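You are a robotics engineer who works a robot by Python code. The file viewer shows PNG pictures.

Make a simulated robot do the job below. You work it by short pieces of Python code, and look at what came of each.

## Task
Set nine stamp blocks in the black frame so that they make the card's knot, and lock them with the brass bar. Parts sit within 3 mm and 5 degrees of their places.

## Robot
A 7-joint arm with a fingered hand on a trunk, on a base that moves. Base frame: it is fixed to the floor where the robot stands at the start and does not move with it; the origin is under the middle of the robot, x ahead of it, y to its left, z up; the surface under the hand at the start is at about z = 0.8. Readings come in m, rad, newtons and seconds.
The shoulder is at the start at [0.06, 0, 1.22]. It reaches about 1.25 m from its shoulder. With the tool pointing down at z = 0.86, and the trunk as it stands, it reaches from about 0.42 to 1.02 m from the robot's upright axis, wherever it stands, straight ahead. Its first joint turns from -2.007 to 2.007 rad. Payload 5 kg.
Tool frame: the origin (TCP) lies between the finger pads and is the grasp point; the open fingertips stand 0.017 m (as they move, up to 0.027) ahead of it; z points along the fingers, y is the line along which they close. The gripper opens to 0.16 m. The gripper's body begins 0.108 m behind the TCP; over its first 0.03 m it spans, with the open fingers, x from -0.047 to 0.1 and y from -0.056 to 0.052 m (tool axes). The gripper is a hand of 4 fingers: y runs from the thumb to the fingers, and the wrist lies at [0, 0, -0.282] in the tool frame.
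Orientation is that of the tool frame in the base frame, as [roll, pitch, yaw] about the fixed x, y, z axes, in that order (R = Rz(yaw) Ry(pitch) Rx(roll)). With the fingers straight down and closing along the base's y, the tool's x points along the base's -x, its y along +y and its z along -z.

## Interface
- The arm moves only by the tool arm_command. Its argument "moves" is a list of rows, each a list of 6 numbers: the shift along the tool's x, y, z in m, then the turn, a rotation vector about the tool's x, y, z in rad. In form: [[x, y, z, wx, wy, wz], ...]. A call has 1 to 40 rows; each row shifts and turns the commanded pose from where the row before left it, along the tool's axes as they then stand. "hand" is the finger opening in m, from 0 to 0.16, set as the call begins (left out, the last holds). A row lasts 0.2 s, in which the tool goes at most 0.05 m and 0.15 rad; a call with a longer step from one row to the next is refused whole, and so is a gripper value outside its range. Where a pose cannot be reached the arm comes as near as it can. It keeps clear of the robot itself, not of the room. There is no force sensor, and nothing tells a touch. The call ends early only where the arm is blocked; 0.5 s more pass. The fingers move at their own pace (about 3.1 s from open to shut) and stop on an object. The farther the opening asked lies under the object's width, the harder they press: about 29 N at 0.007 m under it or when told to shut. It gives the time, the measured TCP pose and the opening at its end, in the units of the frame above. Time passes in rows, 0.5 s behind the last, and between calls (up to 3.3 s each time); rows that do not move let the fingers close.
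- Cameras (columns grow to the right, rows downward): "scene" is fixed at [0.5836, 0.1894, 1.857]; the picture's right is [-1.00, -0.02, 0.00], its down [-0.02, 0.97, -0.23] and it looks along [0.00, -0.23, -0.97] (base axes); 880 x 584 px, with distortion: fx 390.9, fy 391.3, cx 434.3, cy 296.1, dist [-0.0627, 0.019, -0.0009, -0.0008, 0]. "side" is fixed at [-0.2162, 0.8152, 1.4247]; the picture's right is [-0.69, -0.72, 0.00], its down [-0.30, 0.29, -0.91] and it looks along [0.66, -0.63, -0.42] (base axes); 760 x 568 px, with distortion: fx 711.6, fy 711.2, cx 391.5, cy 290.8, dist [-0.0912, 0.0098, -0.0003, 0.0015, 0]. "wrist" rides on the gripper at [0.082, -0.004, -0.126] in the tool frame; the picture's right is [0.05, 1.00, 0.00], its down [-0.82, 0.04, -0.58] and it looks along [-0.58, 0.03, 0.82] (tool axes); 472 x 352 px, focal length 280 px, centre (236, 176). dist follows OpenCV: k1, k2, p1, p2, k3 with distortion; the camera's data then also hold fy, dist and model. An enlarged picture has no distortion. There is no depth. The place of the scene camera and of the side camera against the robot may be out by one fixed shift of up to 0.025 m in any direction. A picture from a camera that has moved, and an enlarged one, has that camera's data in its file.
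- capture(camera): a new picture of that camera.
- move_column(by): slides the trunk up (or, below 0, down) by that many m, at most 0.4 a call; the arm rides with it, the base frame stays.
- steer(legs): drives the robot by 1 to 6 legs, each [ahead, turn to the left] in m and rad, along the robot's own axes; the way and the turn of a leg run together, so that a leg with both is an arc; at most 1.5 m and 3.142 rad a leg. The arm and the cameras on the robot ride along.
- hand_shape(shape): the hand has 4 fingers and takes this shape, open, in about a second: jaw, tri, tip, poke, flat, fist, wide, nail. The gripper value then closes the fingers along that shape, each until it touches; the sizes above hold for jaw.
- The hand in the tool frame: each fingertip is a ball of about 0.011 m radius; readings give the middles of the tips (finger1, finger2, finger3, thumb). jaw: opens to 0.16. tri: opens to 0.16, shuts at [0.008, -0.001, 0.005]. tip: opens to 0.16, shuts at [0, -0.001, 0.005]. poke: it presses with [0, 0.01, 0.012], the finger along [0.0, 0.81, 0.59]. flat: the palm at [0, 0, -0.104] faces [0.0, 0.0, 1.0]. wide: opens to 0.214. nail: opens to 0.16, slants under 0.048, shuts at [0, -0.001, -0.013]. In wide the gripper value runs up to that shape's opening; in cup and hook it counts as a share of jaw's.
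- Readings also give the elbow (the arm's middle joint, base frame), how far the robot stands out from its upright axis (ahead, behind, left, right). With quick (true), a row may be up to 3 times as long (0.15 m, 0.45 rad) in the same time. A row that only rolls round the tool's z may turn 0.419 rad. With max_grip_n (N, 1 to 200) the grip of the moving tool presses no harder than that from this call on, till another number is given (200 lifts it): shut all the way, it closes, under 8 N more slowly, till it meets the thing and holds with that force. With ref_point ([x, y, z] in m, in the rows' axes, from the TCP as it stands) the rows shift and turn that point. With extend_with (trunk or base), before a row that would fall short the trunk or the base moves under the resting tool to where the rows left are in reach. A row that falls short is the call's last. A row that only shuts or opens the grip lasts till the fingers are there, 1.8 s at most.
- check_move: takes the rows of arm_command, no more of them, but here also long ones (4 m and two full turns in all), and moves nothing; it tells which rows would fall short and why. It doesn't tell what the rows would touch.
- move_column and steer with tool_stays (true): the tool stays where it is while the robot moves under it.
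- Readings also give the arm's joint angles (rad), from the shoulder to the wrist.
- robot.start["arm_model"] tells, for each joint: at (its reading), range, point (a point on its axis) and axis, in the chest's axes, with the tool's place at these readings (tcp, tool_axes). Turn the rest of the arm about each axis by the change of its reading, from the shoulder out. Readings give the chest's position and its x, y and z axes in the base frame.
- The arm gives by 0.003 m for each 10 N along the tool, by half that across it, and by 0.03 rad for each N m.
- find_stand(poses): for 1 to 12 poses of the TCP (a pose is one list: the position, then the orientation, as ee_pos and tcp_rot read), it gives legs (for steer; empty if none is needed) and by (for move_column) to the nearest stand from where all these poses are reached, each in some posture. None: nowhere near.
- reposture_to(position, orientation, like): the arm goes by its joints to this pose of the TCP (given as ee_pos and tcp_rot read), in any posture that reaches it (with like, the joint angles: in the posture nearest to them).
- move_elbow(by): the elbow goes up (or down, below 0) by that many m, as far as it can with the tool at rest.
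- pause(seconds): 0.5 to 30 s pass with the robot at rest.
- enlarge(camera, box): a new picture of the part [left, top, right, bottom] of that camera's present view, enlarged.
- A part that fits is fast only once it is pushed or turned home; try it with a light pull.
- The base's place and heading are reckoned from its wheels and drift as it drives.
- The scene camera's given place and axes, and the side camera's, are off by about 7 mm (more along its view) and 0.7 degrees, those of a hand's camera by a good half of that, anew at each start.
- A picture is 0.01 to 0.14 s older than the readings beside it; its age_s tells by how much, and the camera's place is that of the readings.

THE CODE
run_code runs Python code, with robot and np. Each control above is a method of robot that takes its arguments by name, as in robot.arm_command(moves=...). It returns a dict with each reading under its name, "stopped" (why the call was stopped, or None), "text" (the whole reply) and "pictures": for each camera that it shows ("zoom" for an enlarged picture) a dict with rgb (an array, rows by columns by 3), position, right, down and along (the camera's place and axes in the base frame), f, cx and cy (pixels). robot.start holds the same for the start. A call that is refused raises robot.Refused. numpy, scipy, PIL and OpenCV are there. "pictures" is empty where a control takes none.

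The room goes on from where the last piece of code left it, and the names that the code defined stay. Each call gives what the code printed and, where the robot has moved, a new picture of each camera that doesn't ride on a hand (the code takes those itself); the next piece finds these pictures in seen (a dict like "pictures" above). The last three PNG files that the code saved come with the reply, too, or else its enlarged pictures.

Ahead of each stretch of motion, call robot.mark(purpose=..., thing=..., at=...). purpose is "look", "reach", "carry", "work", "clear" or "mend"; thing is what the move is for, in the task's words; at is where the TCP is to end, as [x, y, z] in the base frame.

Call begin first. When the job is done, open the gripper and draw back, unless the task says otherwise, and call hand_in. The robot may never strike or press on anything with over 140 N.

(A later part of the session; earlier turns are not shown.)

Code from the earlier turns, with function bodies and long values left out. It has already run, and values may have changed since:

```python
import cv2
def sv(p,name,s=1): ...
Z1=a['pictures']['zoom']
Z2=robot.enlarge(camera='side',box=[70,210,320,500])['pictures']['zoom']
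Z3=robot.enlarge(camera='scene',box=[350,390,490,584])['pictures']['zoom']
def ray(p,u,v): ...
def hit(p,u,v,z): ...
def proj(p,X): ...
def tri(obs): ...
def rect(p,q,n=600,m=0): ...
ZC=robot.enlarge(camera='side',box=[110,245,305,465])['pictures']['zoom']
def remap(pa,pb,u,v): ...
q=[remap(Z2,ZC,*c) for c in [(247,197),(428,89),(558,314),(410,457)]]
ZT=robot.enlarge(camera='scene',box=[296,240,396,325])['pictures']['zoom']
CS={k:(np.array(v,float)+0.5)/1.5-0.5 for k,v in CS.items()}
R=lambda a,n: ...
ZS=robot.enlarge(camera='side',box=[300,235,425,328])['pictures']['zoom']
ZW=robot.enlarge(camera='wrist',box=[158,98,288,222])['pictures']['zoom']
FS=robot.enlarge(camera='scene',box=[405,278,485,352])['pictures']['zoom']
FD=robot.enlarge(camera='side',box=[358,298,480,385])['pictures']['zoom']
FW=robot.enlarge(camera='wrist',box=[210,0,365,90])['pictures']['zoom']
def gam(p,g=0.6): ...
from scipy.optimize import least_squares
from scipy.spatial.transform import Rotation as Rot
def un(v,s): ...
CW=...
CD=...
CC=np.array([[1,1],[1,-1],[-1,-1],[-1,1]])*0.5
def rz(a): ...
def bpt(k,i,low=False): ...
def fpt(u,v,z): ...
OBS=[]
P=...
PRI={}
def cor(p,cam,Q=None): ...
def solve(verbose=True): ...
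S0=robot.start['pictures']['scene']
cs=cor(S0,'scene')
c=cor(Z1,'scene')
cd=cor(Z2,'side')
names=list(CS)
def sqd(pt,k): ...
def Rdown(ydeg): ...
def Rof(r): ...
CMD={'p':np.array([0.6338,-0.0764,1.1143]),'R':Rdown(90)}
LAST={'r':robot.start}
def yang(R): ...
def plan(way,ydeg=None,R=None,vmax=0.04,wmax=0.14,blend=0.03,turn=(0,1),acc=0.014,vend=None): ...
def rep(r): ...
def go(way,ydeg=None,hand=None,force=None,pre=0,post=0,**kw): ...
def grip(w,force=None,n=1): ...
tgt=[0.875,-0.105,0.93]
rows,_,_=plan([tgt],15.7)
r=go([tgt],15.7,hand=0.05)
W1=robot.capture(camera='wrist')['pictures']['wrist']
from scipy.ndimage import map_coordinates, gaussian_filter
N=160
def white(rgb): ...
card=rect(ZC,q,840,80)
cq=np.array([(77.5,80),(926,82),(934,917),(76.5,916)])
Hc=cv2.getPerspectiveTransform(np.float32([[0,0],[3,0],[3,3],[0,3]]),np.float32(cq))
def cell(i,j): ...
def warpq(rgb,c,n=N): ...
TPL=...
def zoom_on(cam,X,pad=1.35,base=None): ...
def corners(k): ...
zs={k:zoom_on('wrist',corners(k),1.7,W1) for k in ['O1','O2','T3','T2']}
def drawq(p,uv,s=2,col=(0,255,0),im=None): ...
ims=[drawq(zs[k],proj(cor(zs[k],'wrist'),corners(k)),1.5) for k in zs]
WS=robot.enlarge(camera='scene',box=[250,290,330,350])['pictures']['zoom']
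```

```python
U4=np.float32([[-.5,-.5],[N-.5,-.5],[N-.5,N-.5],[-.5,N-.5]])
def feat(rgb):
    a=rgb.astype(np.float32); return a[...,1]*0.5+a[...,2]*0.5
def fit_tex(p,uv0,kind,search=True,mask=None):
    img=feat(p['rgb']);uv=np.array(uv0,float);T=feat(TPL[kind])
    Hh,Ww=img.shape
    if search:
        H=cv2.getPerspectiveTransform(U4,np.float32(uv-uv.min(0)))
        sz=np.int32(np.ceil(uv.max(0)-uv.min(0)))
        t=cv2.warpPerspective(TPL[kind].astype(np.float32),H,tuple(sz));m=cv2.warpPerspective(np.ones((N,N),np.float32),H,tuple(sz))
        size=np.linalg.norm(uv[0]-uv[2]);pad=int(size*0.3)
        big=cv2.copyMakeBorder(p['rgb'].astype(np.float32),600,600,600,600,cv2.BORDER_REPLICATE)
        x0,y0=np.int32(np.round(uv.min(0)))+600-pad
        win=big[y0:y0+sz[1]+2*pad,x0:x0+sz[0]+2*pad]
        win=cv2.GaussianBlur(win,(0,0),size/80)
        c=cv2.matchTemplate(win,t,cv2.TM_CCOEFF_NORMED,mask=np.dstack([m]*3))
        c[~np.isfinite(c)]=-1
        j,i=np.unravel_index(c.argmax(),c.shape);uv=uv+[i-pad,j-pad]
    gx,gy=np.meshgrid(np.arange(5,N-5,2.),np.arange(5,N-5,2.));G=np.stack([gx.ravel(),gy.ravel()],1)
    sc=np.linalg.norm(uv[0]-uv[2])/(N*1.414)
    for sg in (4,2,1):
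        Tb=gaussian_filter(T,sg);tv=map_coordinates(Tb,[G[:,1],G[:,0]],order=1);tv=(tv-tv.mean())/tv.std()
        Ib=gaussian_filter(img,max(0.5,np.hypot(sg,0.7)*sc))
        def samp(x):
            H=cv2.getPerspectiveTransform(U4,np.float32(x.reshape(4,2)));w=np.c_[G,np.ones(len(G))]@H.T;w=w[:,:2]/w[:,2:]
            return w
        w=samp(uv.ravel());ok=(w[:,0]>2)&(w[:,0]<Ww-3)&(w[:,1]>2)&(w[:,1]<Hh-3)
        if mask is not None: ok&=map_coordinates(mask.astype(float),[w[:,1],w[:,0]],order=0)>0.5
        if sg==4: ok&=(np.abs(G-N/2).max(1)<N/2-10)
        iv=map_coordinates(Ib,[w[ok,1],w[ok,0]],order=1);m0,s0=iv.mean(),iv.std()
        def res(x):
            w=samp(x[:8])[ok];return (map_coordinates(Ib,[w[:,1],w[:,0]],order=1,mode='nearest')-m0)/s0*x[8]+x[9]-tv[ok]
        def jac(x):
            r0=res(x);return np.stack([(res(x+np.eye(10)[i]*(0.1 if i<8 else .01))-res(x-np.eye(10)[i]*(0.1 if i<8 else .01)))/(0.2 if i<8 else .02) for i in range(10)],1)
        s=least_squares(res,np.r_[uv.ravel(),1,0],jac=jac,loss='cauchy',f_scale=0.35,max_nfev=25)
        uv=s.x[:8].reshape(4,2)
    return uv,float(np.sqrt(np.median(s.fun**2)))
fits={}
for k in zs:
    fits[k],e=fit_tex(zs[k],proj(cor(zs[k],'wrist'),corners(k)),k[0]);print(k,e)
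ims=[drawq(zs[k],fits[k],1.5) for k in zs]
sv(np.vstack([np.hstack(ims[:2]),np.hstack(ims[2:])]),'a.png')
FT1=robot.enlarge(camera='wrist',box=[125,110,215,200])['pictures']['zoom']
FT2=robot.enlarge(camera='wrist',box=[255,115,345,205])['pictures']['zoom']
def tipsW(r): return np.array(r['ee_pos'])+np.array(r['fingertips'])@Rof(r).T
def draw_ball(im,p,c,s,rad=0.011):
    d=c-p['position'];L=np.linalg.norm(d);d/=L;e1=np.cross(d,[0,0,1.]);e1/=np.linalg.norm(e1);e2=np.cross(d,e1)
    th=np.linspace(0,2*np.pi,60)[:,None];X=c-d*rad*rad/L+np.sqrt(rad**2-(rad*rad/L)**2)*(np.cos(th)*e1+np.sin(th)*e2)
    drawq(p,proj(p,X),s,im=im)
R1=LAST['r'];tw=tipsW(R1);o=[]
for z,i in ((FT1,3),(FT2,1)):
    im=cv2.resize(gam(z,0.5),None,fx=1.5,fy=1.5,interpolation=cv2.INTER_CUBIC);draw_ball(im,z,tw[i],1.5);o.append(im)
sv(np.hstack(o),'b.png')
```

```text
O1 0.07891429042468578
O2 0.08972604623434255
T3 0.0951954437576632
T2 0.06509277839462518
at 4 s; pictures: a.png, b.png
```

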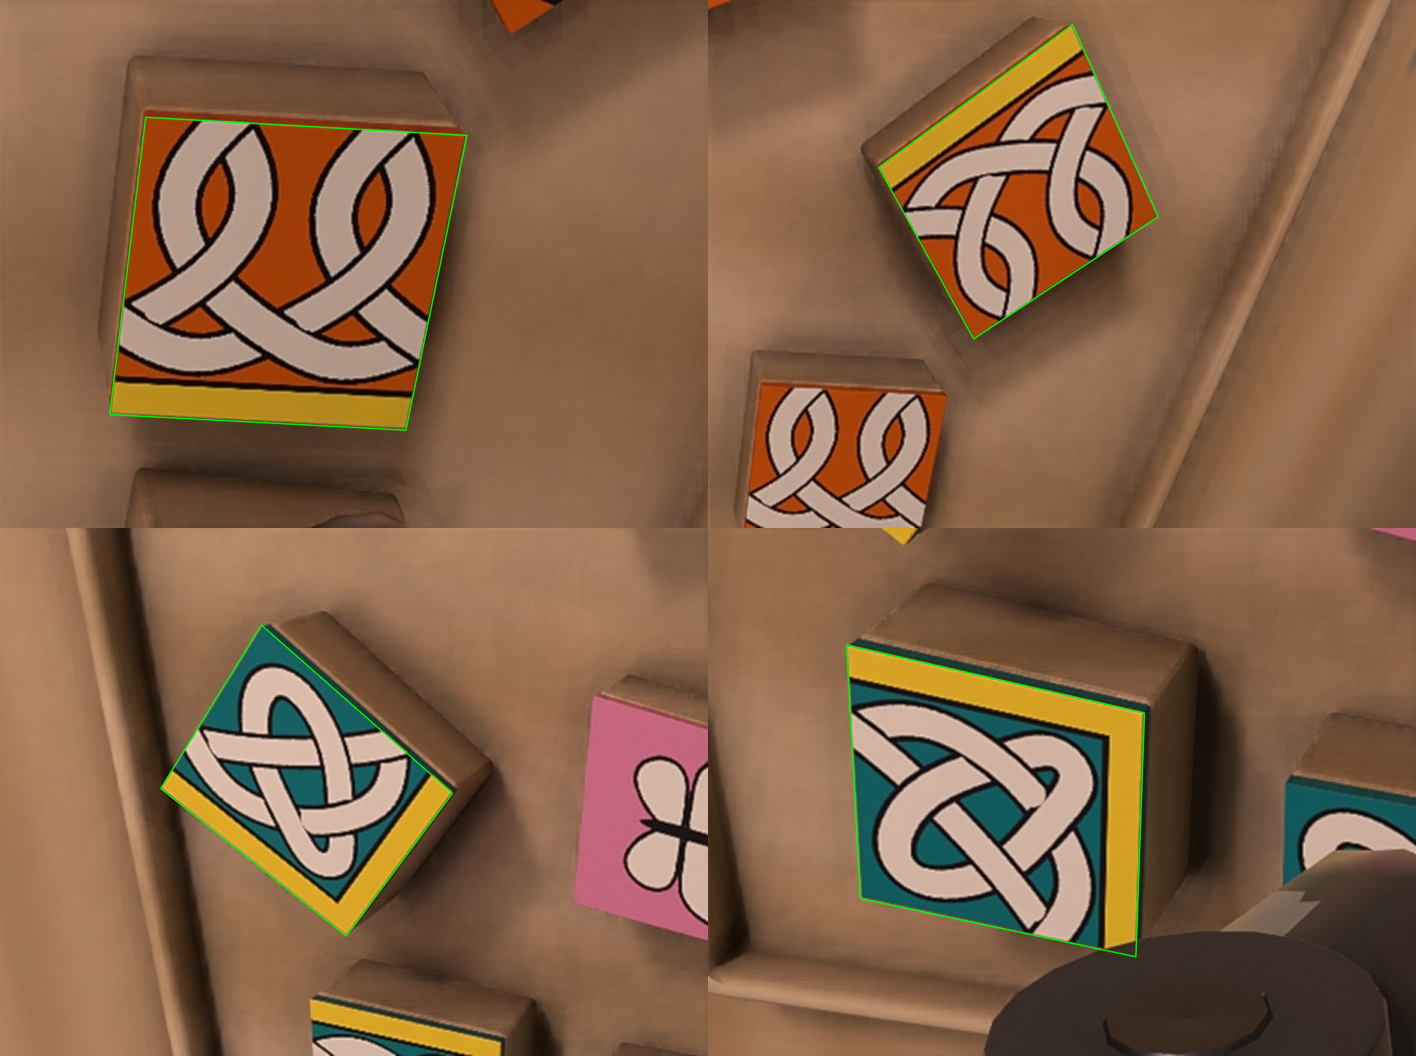

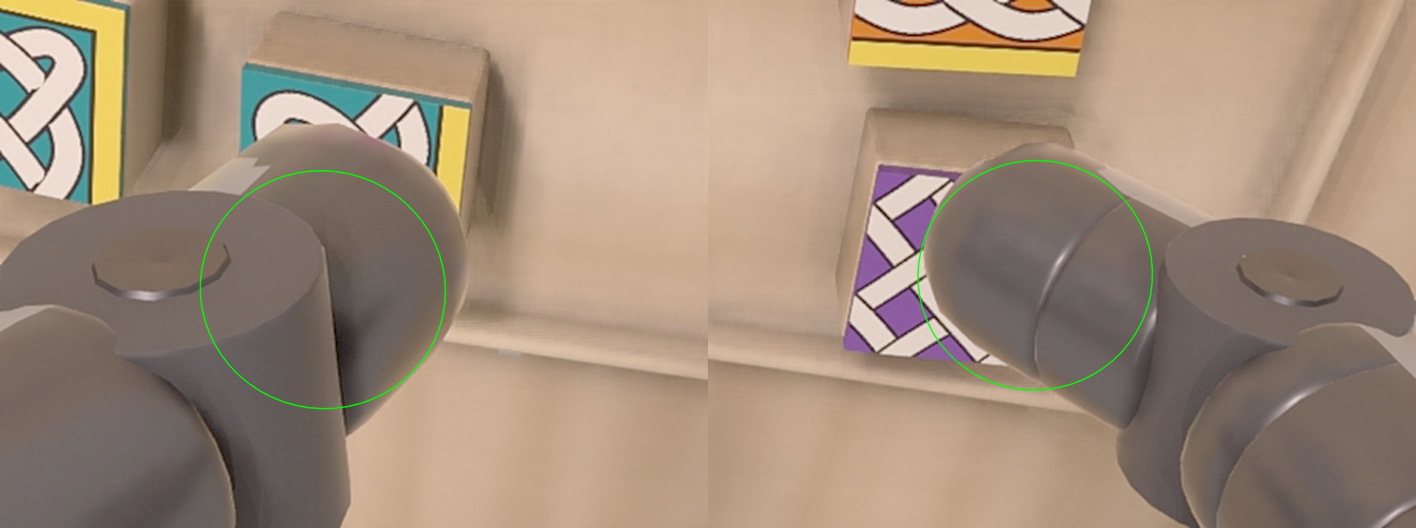

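```python
GR=[]  # groups: (cam, picture, view id, residual function(camera, Q))
P['st']=0.0364
def tcorn(k,Q,key='st'):
    xy=np.array([Q[k+'x'],Q[k+'y']])+CC@rz(Q[k+'a']).T*Q[key];return np.c_[xy,np.full(4,Q['zt'])]
def add_view(v):
    for i in range(6):
        if f'{v}_{i}' not in P: P[f'{v}_{i}']=0.;PRI[f'{v}_{i}']=(0.,0.0004 if i<3 else 0.002)
def add_block(cam,p,v,k,uv,sg=0.6): GR.append((cam,p,v,lambda c,Q:((proj(c,tcorn(k,Q))-uv)/sg).ravel()))
def add_pts(cam,p,v,fs,uv,sg): 
    uv=np.array(uv);sg=np.array(sg).reshape(-1,1);GR.append((cam,p,v,lambda c,Q:((proj(c,np.array([f(Q) for f in fs]))-uv)/sg).ravel()))
def camv(p,cam,v,Q=None):
    Q=Q or P;c=cor(p,cam,Q)
    if v is None: return c
    d=np.array([Q[f'{v}_{i}'] for i in range(6)]);Rv=Rot.from_rotvec(d[3:]).as_matrix();t=TCPV[v]
    c['position']=t+Rv@(c['position']-t)+d[:3]
    for n in ('right','down','along'): c[n]=Rv@c[n]
    return c
TCPV={'v0':np.array(robot.start['ee_pos']),'v1':np.array(R1['ee_pos'])};add_view('v0');add_view('v1')
for p in (ZT,ZS,ZW,FS,FD,FW):
    o=[x for x in OBS if x[1] is p]
    add_pts(o[0][0],p,'v0' if o[0][0]=='wrist' else None,[x[3] for x in o],[x[2] for x in o],[x[4]*(1 if p in (FS,FD,FW) else 1.5) for x in o]) if False else None
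    sgm=1.0 if any(p is f for f in (FS,FD,FW)) else 1.5
    add_pts(o[0][0],p,'v0' if o[0][0]=='wrist' else None,[x[3] for x in o],[x[2] for x in o],[x[4]*sgm for x in o])
for k in names[:-1]:
    for cam,p,uv,v in (('scene',ZT,CS[k],None),('side',ZS,un(CD[k],1.8),None),('wrist',ZW,un(CW[k],3),'v0')):
        f,e=fit_tex(p,uv,k[0],search=False)
        if np.abs(f-uv).max()<3: add_block(cam,p,v,k,f,0.35)
        else: print('skip',k,cam,e)
for k in zs: add_block('wrist',zs[k],'v1',k,fits[k],0.7)
def add_ball(p,uv,c,key,sg=0.0004):
    def f(cc,Q):
        out=[]
        for u in uv:
            o,d=ray(cc,*u);w=c-o;out.append((np.linalg.norm(w-d*(w@d))-Q[key])/sg)
        return np.array(out)
    GR.append(('wrist',p,None,f))
P['rth']=0.013;PRI['rth']=(0.013,0.0005);P['rfi']=0.011;PRI['rfi']=(0.011,0.0005)
add_ball(FT1,un([(335,124),(400,152),(440,195),(468,270)],1.5),tw[3],'rth',0.001)
add_ball(FT2,un(np.array([(1040,142),(985,160),(945,195),(925,250),(935,295)])-[708,0],1.5),tw[1],'rfi',0.001)
def solve(show=None):
    keys=list(P)
    def res(x):
        Q=dict(zip(keys,x));r=[f(camv(p,cam,v,Q),Q) for cam,p,v,f in GR]
        return np.concatenate(r+[np.array([(Q[k]-m)/s for k,(m,s) in PRI.items()])])
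    s=least_squares(res,[P[k] for k in keys],x_scale=0.01,loss='soft_l1',f_scale=2,max_nfev=15)
    P.update(zip(keys,map(float,s.x)))
    sd=np.sqrt(np.diag(np.linalg.pinv(s.jac.T@s.jac)))
    print('rms',np.sqrt(np.mean(s.fun**2)),'max',np.abs(s.fun).max())
    print('; '.join(f'{k}={P[k]:.4f}({d*1000:.1f})' for k,d in zip(keys,sd) if show is None or any(k.startswith(a) for a in show)))
    return s
s=solve()
c=cor(WS,'scene');e=[hit(c,*uv,P['z0']) for uv in [(244,40),(286,570)]];print(e)
n=np.array([np.cos(P['fa']),np.sin(P['fa'])]);print([(x[:2]-[P['O1x'],P['O1y']])@n for x in e])
```

```text
skip O3 scene 0.08007060743372374
rms 0.5898384142038644 max 2.7517356735673575
s=0.0354(0.1); zt=0.8254(1.6); H=0.0230(0.4); fx=0.6382(1.0); fy=-0.0013(0.8); fa=0.1797(3.8); w1=0.0117(0.2); a3=0.0722(0.2); L3=0.1327(0.4); a=0.0544(0.2); L1=0.1084(0.4); L2=0.1211(0.4); a2=0.0627(0.2); zf=0.8145(1.6); zfl=0.8029(1.7); z0=0.7979(1.6); Px=0.9406(0.8); Py=-0.1510(1.0); Pa=-1.3555(4.2); O1x=0.9200(0.8); O1y=-0.1000(0.9); O1a=-1.2991(4.0); O2x=0.9275(0.9); O2y=-0.0422(1.0); O2a=2.5267(4.1); O3x=0.8614(0.9); O3y=-0.0163(0.9); O3a=0.6214(4.5); O4x=0.7393(0.8); O4y=-0.0318(0.7); O4a=0.9191(4.1); T1x=0.8296(0.6); T1y=-0.1660(0.7); T1a=-1.4402(4.2); T2x=0.7755(0.6); T2y=-0.1661(0.6); T2a=0.0807(4.0); T3x=0.7547(0.6); T3y=-0.1113(0.6); T3a=-2.0440(4.1); T4x=0.7988(0.9); T4y=-0.0262(0.8); T4a=1.9851(4.1); Kx=0.8175(0.7); Ky=-0.0971(0.7); Ka=-1.5151(7.5); scene0=-0.0209(2.6); scene1=-0.0015(2.4); scene2=0.0122(3.4); scene3=-0.0004(2.2); scene4=0.0069(2.2); scene5=0.0078(3.6); side0=-0.0025(5.2); side1=-0.0019(1.5); side2=0.0186(4.4); side3=0.0012(0.4); side4=0.0005(3.4); side5=0.0002(1.6); wrist0=0.0007(0.7); wrist1=0.0013(0.7); wrist2=-0.0033(1.9); wrist3=-0.0031(1.8); wrist4=-0.0044(2.6);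 wrist5=-0.0031(3.3); st=0.0355(0.1); v0_0=-0.0003(0.4); v0_1=-0.0000(0.4); v0_2=-0.0004(0.4); v0_3=-0.0002(1.7); v0_4=0.0000(1.7); v0_5=0.0007(1.5); v1_0=0.0003(0.4); v1_1=0.0000(0.4); v1_2=0.0004(0.4); v1_3=-0.0003(1.7); v1_4=0.0002(1.7); v1_5=-0.0007(1.5); rth=0.0130(0.4); rfi=0.0106(0.5)
[array([ 1.0586, -0.0612,  0.7979]), array([1.031 , 0.0904, 0.7979])]
[np.float64(0.1432446183619335), np.float64(0.1432140713817797)]
at 4 s; pictures: none, as the robot has not moved
```

```python
k='O1';ya=np.degrees(P[k+'a'])+90
c=np.array([P[k+'x'],P[k+'y']])-0.002*np.array([np.cos(np.radians(ya)),np.sin(np.radians(ya))])
r=go([[c[0],c[1],0.89],[c[0],c[1],0.852]],ya,blend=0.03)
R2=r;TCPV['v2']=np.array(r['ee_pos']);add_view('v2')
W2=robot.capture(camera='wrist')['pictures']['wrist'];sv(W2,'a.png',2)
def look_block(k,v,base,pad=1.5,add=True,sg=0.7):
    z=zoom_on('wrist',corners(k),pad,base);uv0=proj(cor(z,'wrist'),tcorn(k,P))
    f,e=fit_tex(z,uv0,k[0]);print(k,'fit',round(e,3),'shift px',np.round((f-uv0).mean(0),1))
    if add and e<0.2:add_block('wrist',z,v,k,f,sg)
    return z,f
zz=[look_block(k,'v2',W2) for k in ['O1','O2','P']]
sv(np.hstack([drawq(z,f,1) for z,f in zz]),'b.png')
tw=tipsW(r)
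SD=zoom_on('side',np.vstack([tw,corners('O1')]),1.4)
im=cv2.resize(gam(SD),None,fx=1.6,fy=1.6,interpolation=cv2.INTER_CUBIC);cs_=cor(SD,'side')
for i in range(4): draw_ball(im,cs_,tw[i],1.6,0.013 if i==3 else 0.011)
drawq(SD,proj(cs_,corners('O1')),1.6,im=im);sv(im,'c.png')
```

```text
5 rows
t 5.3 stop None pos [0.9186, -0.0998, 0.8522] err mm [0.5 0.7 0.2] rot err deg [0.29 0.24 0.14] grip 0.0493
  tips [[0.0297, 0.1251, -0.0151], [0.0, 0.0348, 0.0076], [-0.0299, 0.1254, -0.0147], [0.0002, -0.0373, 0.0039]] j [0.122, 1.154, 0.009, 1.077, -0.005, 0.915, -0.391]
O1 fit 0.095 shift px [-11.6   0. ]
O2 fit 0.105 shift px [-8.   1.9]
P fit 0.092 shift px [-13.4  -2.4]
at 5 s; pictures: scene, side, a.png, b.png, c.png
```

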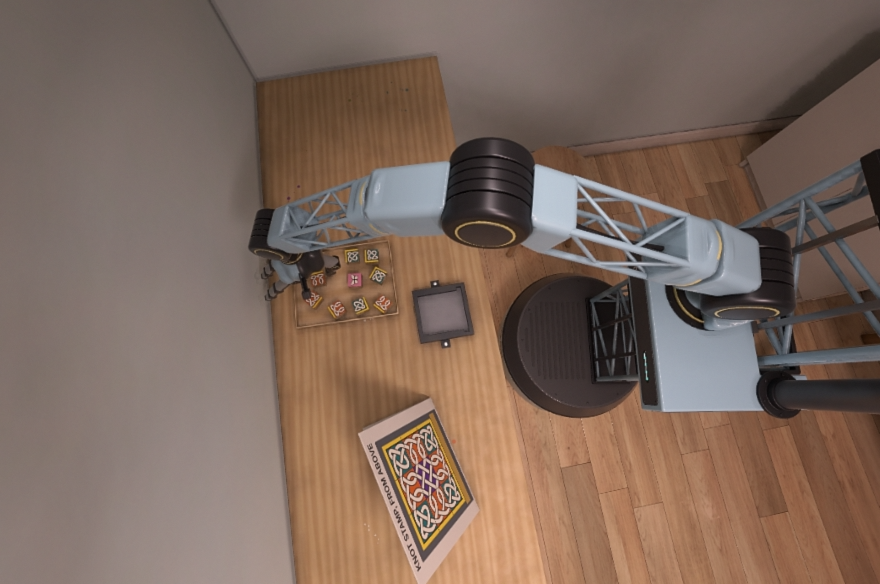

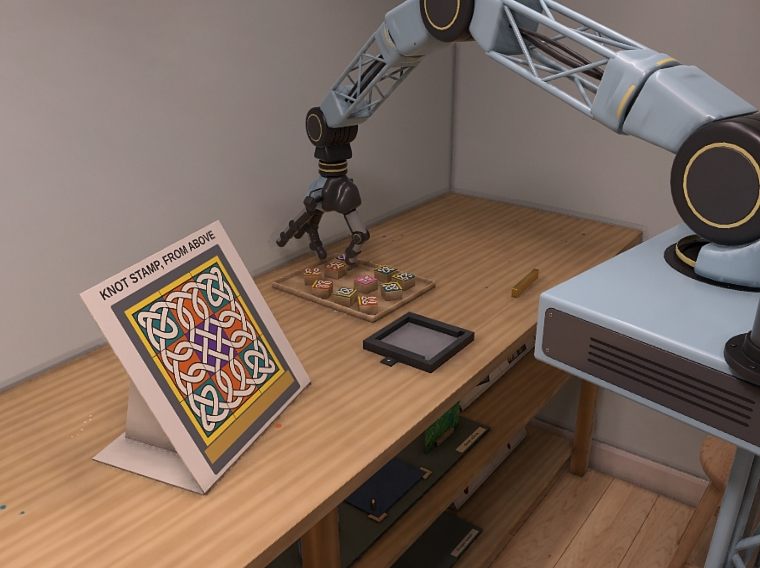

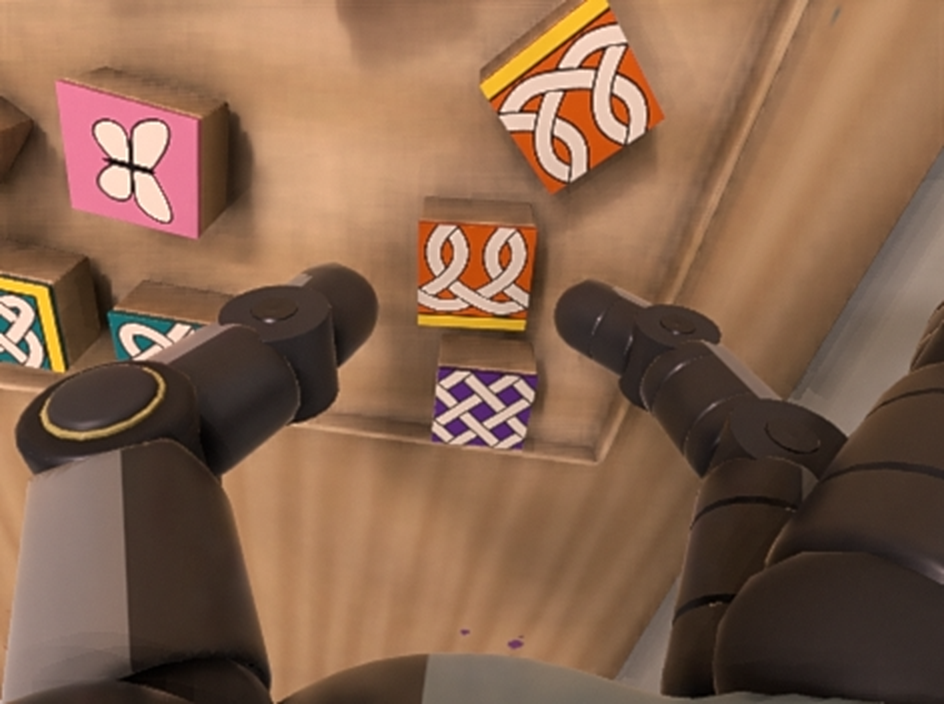

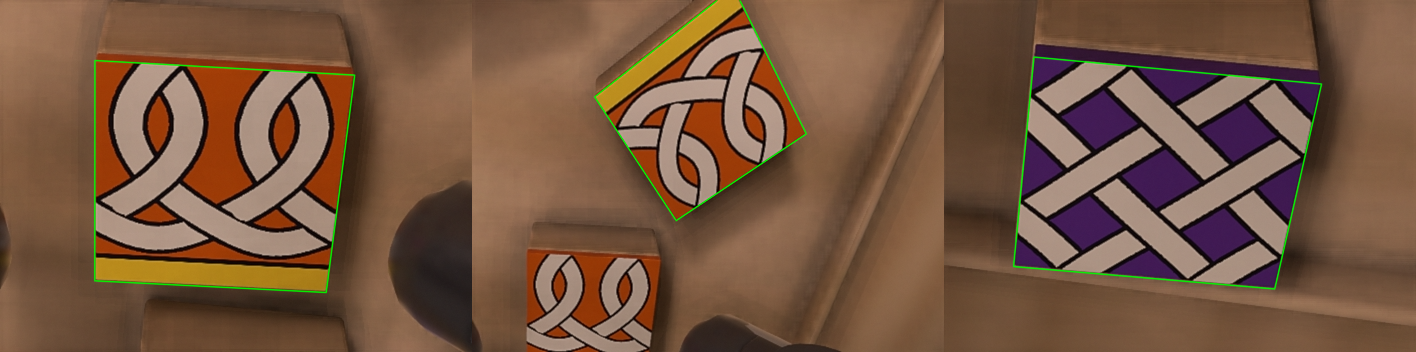

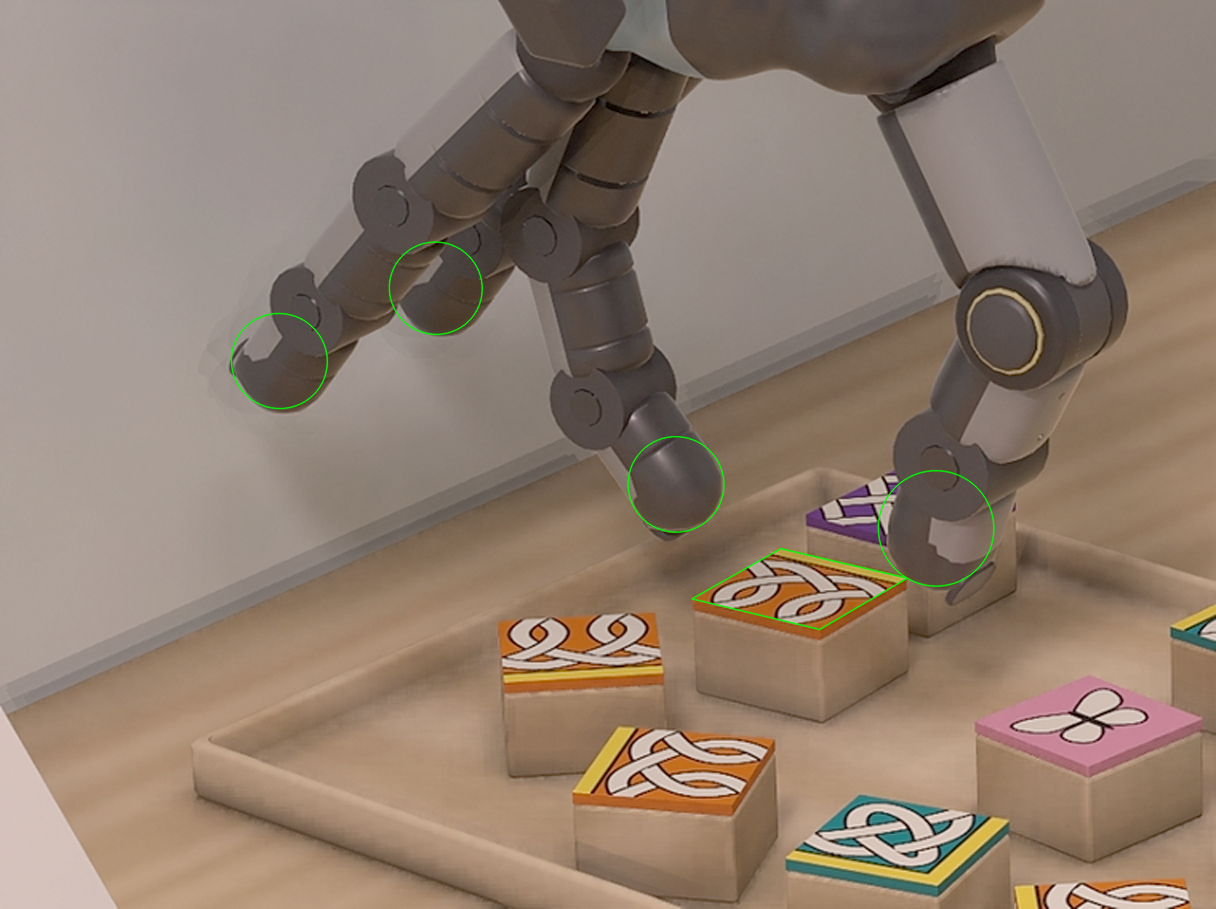

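```python
s=solve(['s','z','H','f','a','L','O1','wr','v'])
k='O1';ya=np.degrees(P[k+'a'])+90
c=np.array([P[k+'x'],P[k+'y']])-0.001*np.array([np.cos(np.radians(ya)),np.sin(np.radians(ya))])
r=go([[c[0],c[1],P['zt']+0.005]],ya,acc=0.008)
r=grip(0.0,force=8)
def inhand(kind,guess_ang,save=None):
    """pose of the held block in the tool frame, from the wrist picture; guess_ang = its 'up' against tool y, deg"""
    r=LAST['r'];R=Rof(r);t=np.array(r['ee_pos'])
    a=np.radians(yang(R)+guess_ang);X=np.c_[t[:2]+CC@rz(a).T*P['st'],np.full(4,t[2]-0.005)]
    z=zoom_on('wrist',X,1.5);cz=cor(z,'wrist');f,e=fit_tex(z,proj(cz,X),kind)
    L=np.c_[CC*P['st'],np.zeros(4)]
    def res(x): return (proj(cz,x[:3]+L@Rot.from_rotvec([x[3],x[4],0]).as_matrix().T@Rot.from_rotvec([0,0,x[5]]).as_matrix().T)-f).ravel()
    def Rb(x): return Rot.from_rotvec([x[3],x[4],0]).as_matrix()@Rot.from_rotvec([0,0,x[5]]).as_matrix()
    s=least_squares(lambda x:(proj(cz,x[:3]+L@Rb(x).T)-f).ravel(),[*X.mean(0),0,0,a],x_scale=[.01]*3+[.3]*3)
    x=s.x;pt=R.T@(x[:3]-t);Rt=R.T@Rb(x)
    print('held: fit',round(e,3),'res',np.round(np.abs(s.fun).max(),2),'top centre in tool mm',np.round(pt*1000,2),'tilt xy deg',np.round(np.degrees(x[3:5]),2),'yaw',round(np.degrees(x[5]),2),'vs tool y',round(np.degrees(x[5])-yang(R),2),'world',x[:3])
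    if save: sv(drawq(z,f,2),save)
    return pt,Rt
hb=inhand('O',-90,'a.png')
tw=tipsW(r);SD=zoom_on('side',np.vstack([tw[[1,3]],corners('O1')]),1.4);sv(gam(SD),'b.png',1.5)
```

```text
rms 0.5938568418206863 max 2.7539812272385684
s=0.0354(0.1); zt=0.8256(1.6); H=0.0230(0.4); fx=0.6378(1.0); fy=-0.0009(0.8); fa=0.1781(3.6); a3=0.0722(0.2); L3=0.1328(0.4); a=0.0545(0.2); L1=0.1085(0.3); L2=0.1212(0.4); a2=0.0628(0.2); zf=0.8147(1.6); zfl=0.8031(1.6); z0=0.7980(1.6); O1x=0.9197(0.7); O1y=-0.1001(0.9); O1a=-1.3010(3.7); scene0=-0.0208(2.5); scene1=-0.0011(2.3); scene2=0.0111(3.2); scene3=-0.0004(2.1); scene4=0.0073(2.1); scene5=0.0094(3.4); side0=-0.0045(4.9); side1=-0.0018(1.5); side2=0.0169(3.9); side3=0.0012(0.4); side4=0.0020(3.2); side5=0.0008(1.5); wrist0=0.0013(0.7); wrist1=0.0012(0.7); wrist2=-0.0041(1.9); wrist3=-0.0038(1.5); wrist4=-0.0057(2.4); wrist5=-0.0022(3.1); st=0.0356(0.1); v0_0=-0.0004(0.5); v0_1=-0.0000(0.4); v0_2=-0.0005(0.5); v0_3=0.0002(1.6); v0_4=0.0009(1.6); v0_5=0.0005(1.3); v1_0=-0.0002(0.4); v1_1=-0.0004(0.3); v1_2=0.0000(0.3); v1_3=-0.0005(1.7); v1_4=0.0006(1.7); v1_5=-0.0012(1.3); v2_0=0.0008(0.4); v2_1=0.0004(0.4); v2_2=0.0005(0.4); v2_3=-0.0009(1.7); v2_4=-0.0002(1.8); v2_5=0.0005(1.3)
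3 rows
t 6.3 stop None pos [0.9188, -0.1009, 0.8308] err mm [ 0.1 -0.5  0.2] rot err deg [0.29 0.24 0.26] grip 0.0493
  tips [[0.0297, 0.1251, -0.0151], [0.0, 0.0348, 0.0076], [-0.0299, 0.1254, -0.0147], [0.0002, -0.0373, 0.0039]] j [0.122, 1.185, 0.009, 1.063, -0.005, 0.897, -0.391]
t 8.0 stop None pos [0.9189, -0.1009, 0.8312] err mm [ 0.2 -0.5  0.6] rot err deg [0.27 0.11 0.31] grip 0.0323
  tips [[0.0301, 0.1108, -0.0037], [0.0003, 0.0259, 0.0055], [-0.0304, 0.1111, -0.0035], [-0.0001, -0.029, 0.0037]] j [0.122, 1.183, 0.009, 1.065, -0.005, 0.895, -0.391]
held: fit 0.129 res 0.27 top centre in tool mm [ 1.23 -0.43  5.63] tilt xy deg [-0.29  0.73] yaw -74.42 vs tool y -90.19 world [ 0.9181 -0.0998  0.8256]
at 8 s; pictures: scene, side, a.png, b.png
```

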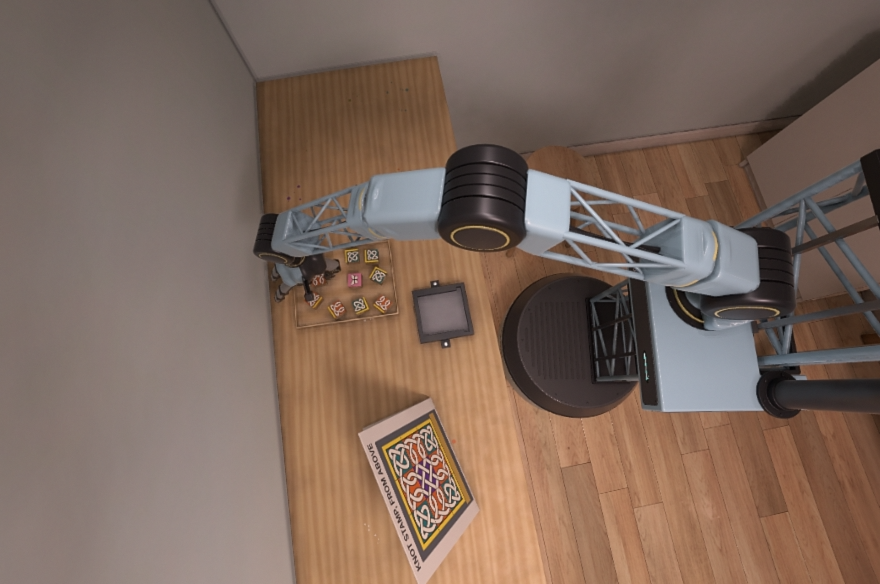

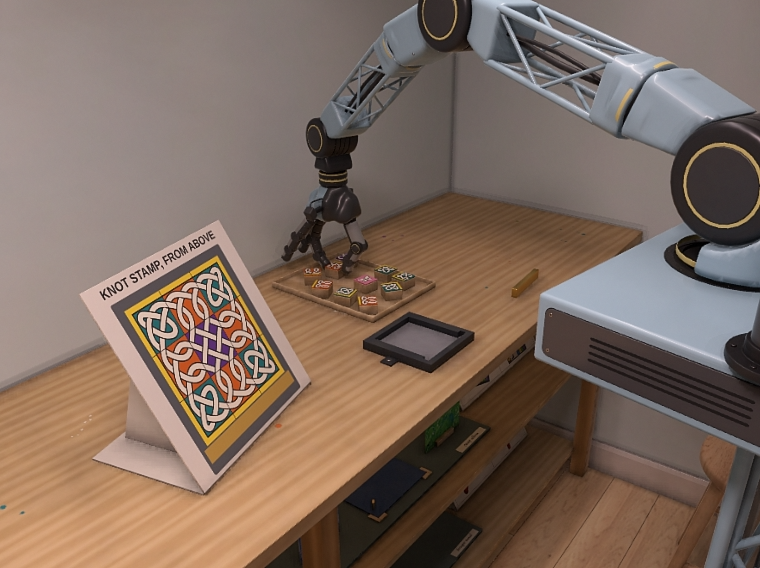

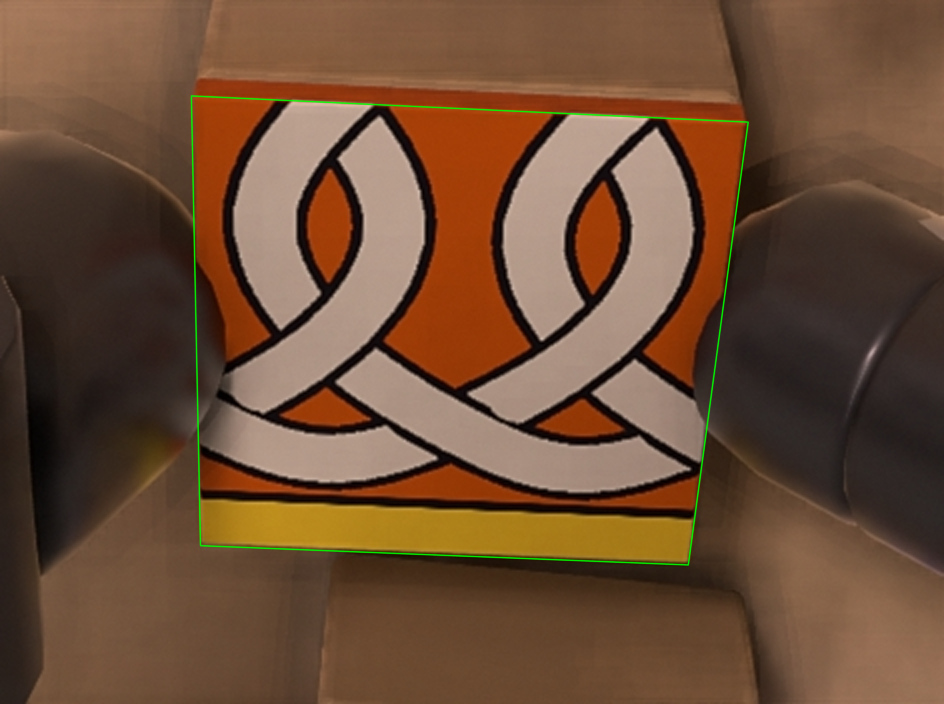

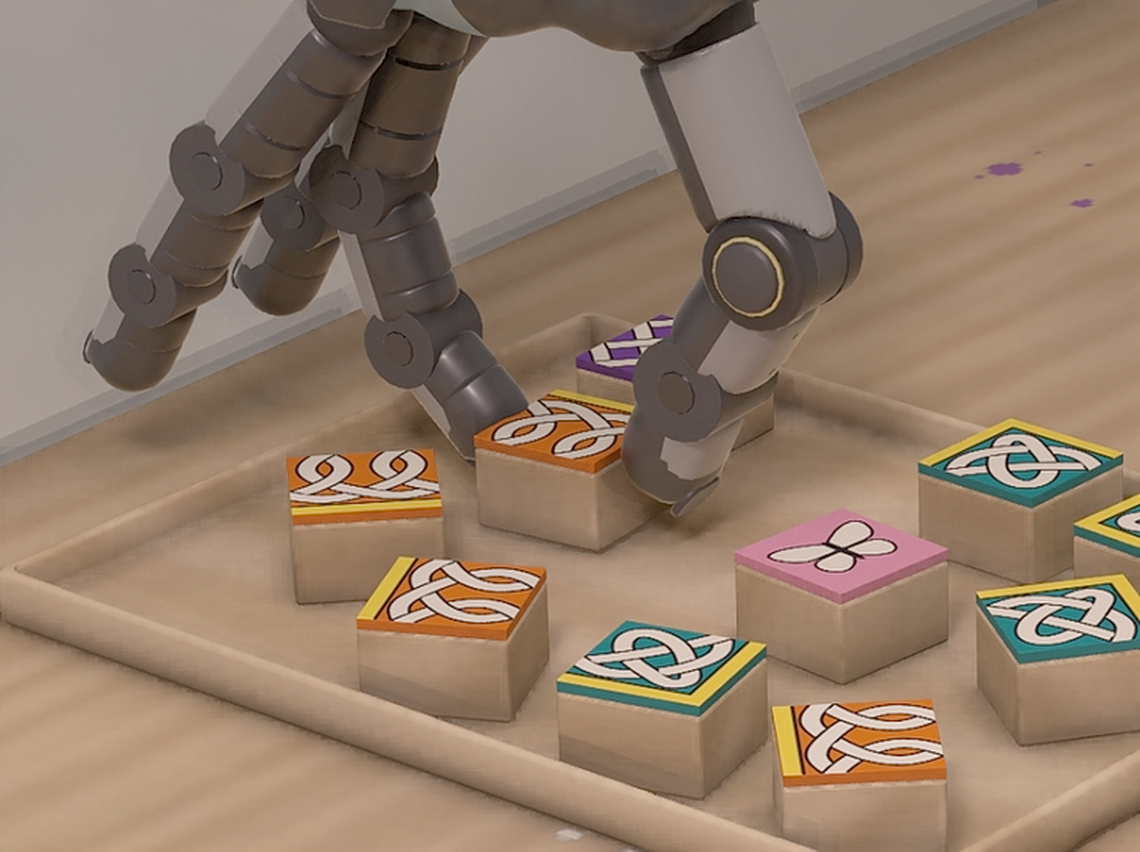

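```python
def F2W(u,v): return np.array([P['fx'],P['fy']])+rz(P['fa'])@np.array([u,v])
def W2F(x): return rz(-P['fa'])@(np.array(x[:2])-[P['fx'],P['fy']])
def tool_for(hb,u,v,updeg,zbottom,ynear):
    """TCP place and tool-y angle that put the held block's centre at frame (u,v), its 'up' at updeg from the frame's u"""
    pt,Rt=hb; b=Rdown(0)@Rt[:,0]; rel=np.degrees(np.arctan2(b[1],b[0]))
    ya=np.degrees(P['fa'])+updeg-rel; ya=(ya-ynear+180)%360-180+ynear
    return np.array([*F2W(u,v),zbottom+P['H']])-Rdown(ya)@pt,ya
t,ya=tool_for(hb,-0.0547,-0.0352,-90,P['zf']+0.006,10);print(t,ya)
robot.mark(purpose='carry',thing='orange edge stamp block',at=[float(t[0]),float(t[1]),float(t[2]-0.0176)])
p=CMD['p']
r=go([[p[0],p[1],0.885],[t[0],t[1],0.885],t],ya,blend=0.03,turn=(0.1,0.9))
W3=robot.capture(camera='wrist')['pictures']['wrist'];sv(gam(W3,0.8),'a.png',2.5)
hb=inhand('O',-90,'b.png')
```

```text
[ 0.5909 -0.0464  0.8493] 10.39164841118702
13 rows
t 11.1 stop None pos [0.5916, -0.0454, 0.8503] err mm [0.7 1.  1. ] rot err deg [-0.12  0.01  0.11] grip 0.0174
  tips [[0.0299, 0.1218, -0.0106], [-0.0009, 0.0151, 0.0064], [-0.0305, 0.1206, -0.011], [0.0001, -0.0222, 0.0035]] j [0.079, 0.73, -0.009, 2.135, 0.016, 0.279, -0.283]
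held: fit 0.691 res 306.84 top centre in tool mm [  53.21    3.55 -102.29] tilt xy deg [ 34.84 -59.48] yaw -44.02 vs tool y -54.51 world [0.5854 0.0078 0.9525]
at 11 s; pictures: scene, side, a.png, b.png
```

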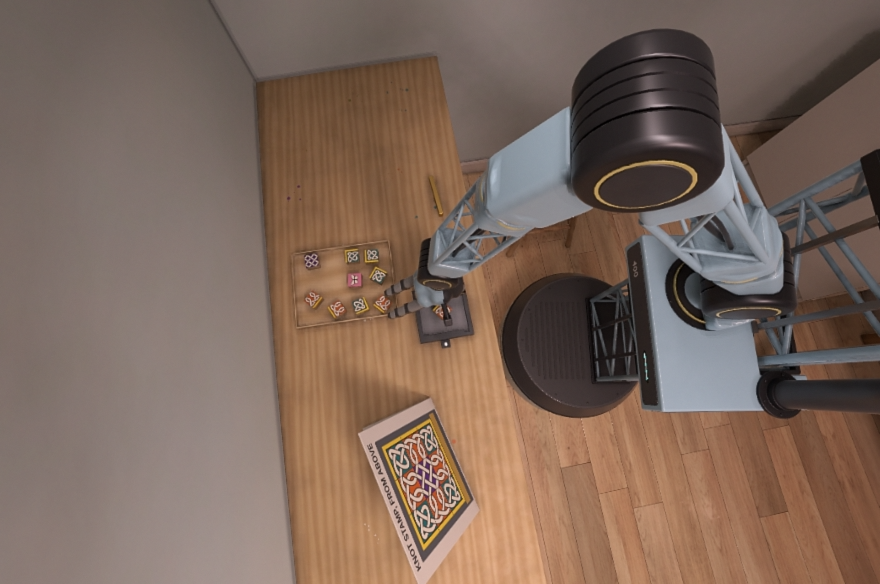

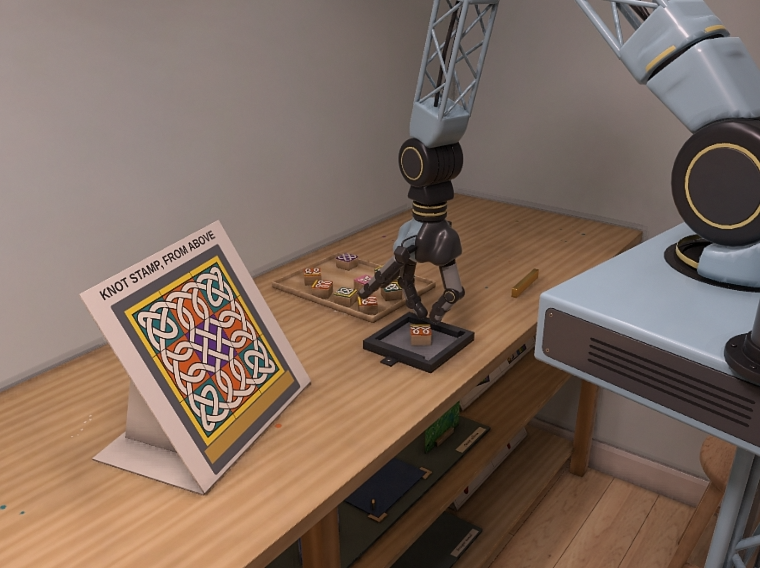

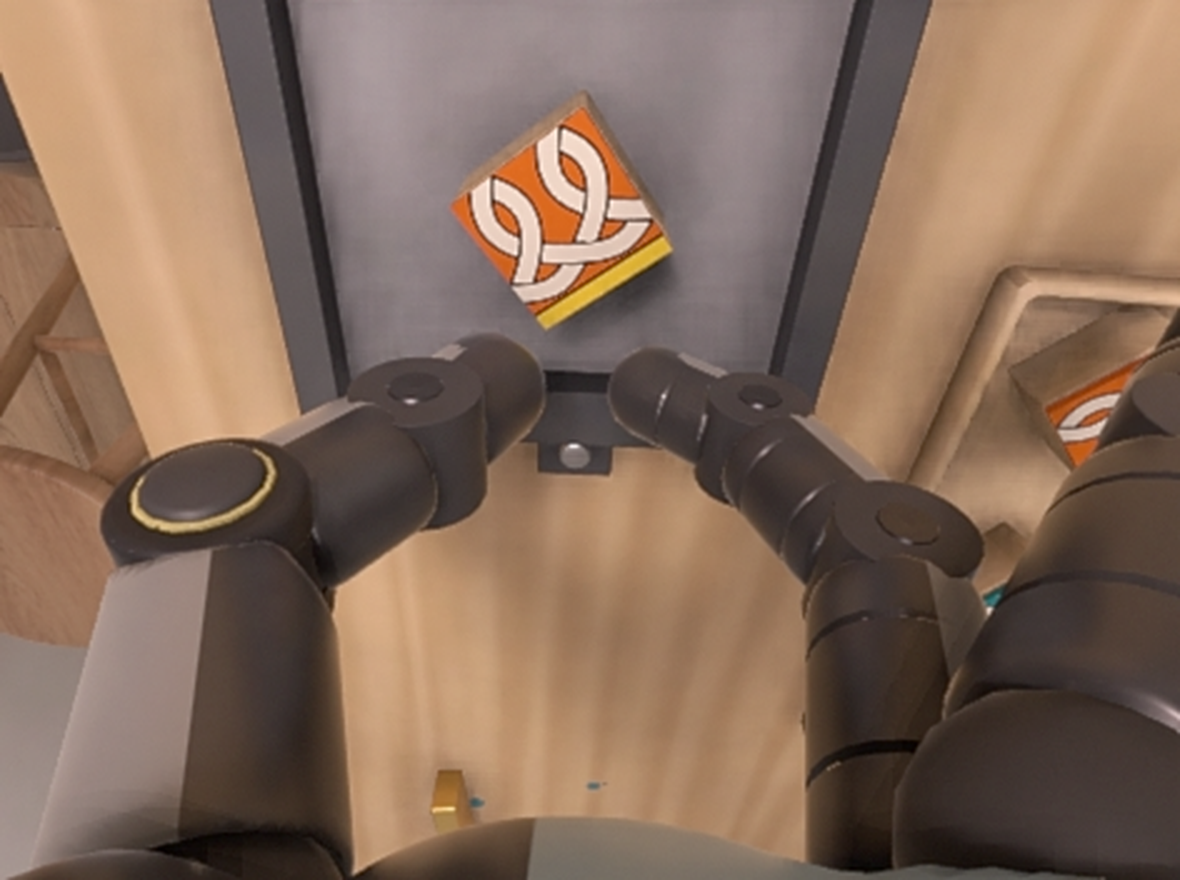

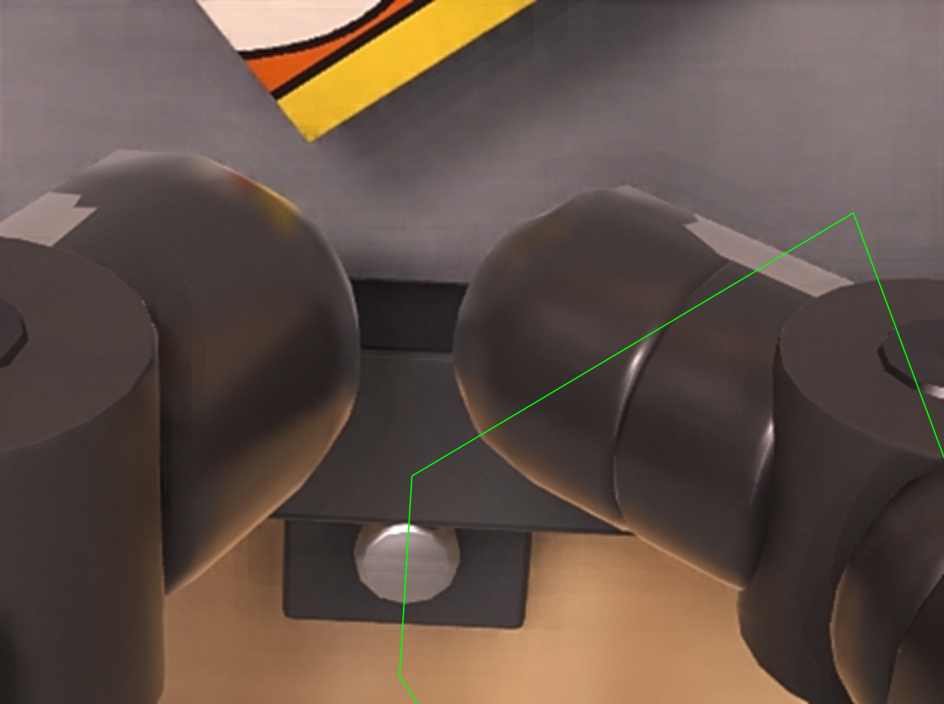

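```python
R3=LAST['r'];TCPV['v3']=np.array(R3['ee_pos']);add_view('v3')
ztf=P['zfl']+P['H']
c3=cor(W3,'wrist');X=np.array([hit(c3,*un(uv,2.5),ztf) for uv in [(672,252),(545,330),(451,207),(583,107)]])
def locate(kind,X,cam='wrist',v=None,zt=None,free=False):
    z=zoom_on(cam,X,1.5);cz=camv(z,cam,v);f,e=fit_tex(z,proj(cz,X),kind)
    Y=np.array([hit(cz,*uv,zt) for uv in f]);m=Y.mean(0);d=Y[0]+Y[1]-Y[2]-Y[3];d2=Y[0]+Y[3]-Y[1]-Y[2]
    a=np.arctan2(d[1]-d2[0],d[0]+d2[1])
    return dict(z=z,f=f,e=e,xy=m[:2],a=a,size=(np.linalg.norm(d)/2,np.linalg.norm(d2)/2))
b=locate('O',X,zt=ztf);print(b['e'],b['xy'],np.degrees(b['a']),b['size'],W2F(b['xy']),np.degrees(b['a']-P['fa']))
# frame edges
SEG={'farB':(('0','-a','zfl'),('0','a','zfl')),'farT':(('0','-a','zf'),('0','a','zf')),'farO':(('w1','-a3','zf'),('w1','a3','zf')),
'rB':(('0','-a','zfl'),('-L1','-a','zfl')),'rT':(('0','-a','zf'),('-L1','-a','zf')),'rO':(('w1','-a3','zf'),('-L3','-a3','zf')),
'lB':(('0','a','zfl'),('-L1','a','zfl')),'lT':(('0','a','zf'),('-L1','a','zf')),'lO':(('w1','a3','zf'),('-L3','a3','zf')),
'nB':(('-L2','-a2','zfl'),('-L2','a2','zfl')),'nT':(('-L2','-a2','zf'),('-L2','a2','zf')),'nO':(('-L3','-a3','zf'),('-L3','a3','zf'))}
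SEGF={k:(fpt(*a),fpt(*b_)) for k,(a,b_) in SEG.items()}
def overlay(p,c,s=2,g=0.6):
    im=cv2.resize(gam(p,g),None,fx=s,fy=s,interpolation=cv2.INTER_CUBIC)
    for k,(a,b_) in SEGF.items():
        uv=proj(c,np.linspace(a(P),b_(P),25))
        for u in uv:
            if np.abs(u).max()<3000: cv2.circle(im,tuple(np.int32(np.round(((u+.5)*s-.5)*16))),20,(0,255,0) if k[-1]!='B' else (255,0,0),-1,cv2.LINE_AA,4)
    return im
EZ=[robot.enlarge(camera='wrist',box=bx)['pictures']['zoom'] for bx in ([70,0,240,180],[220,0,390,180])]
sv(np.vstack([overlay(z,cor(z,'wrist'),2) for z in EZ]),'a.png')
```

```text
0.1353236073167493 [ 0.578  -0.0157] -42.59534291795897 (np.float64(0.0356082302391955), np.float64(0.03562920556911291)) [-0.0615 -0.0039] -52.79763611110121
at 11 s; pictures: a.png
```

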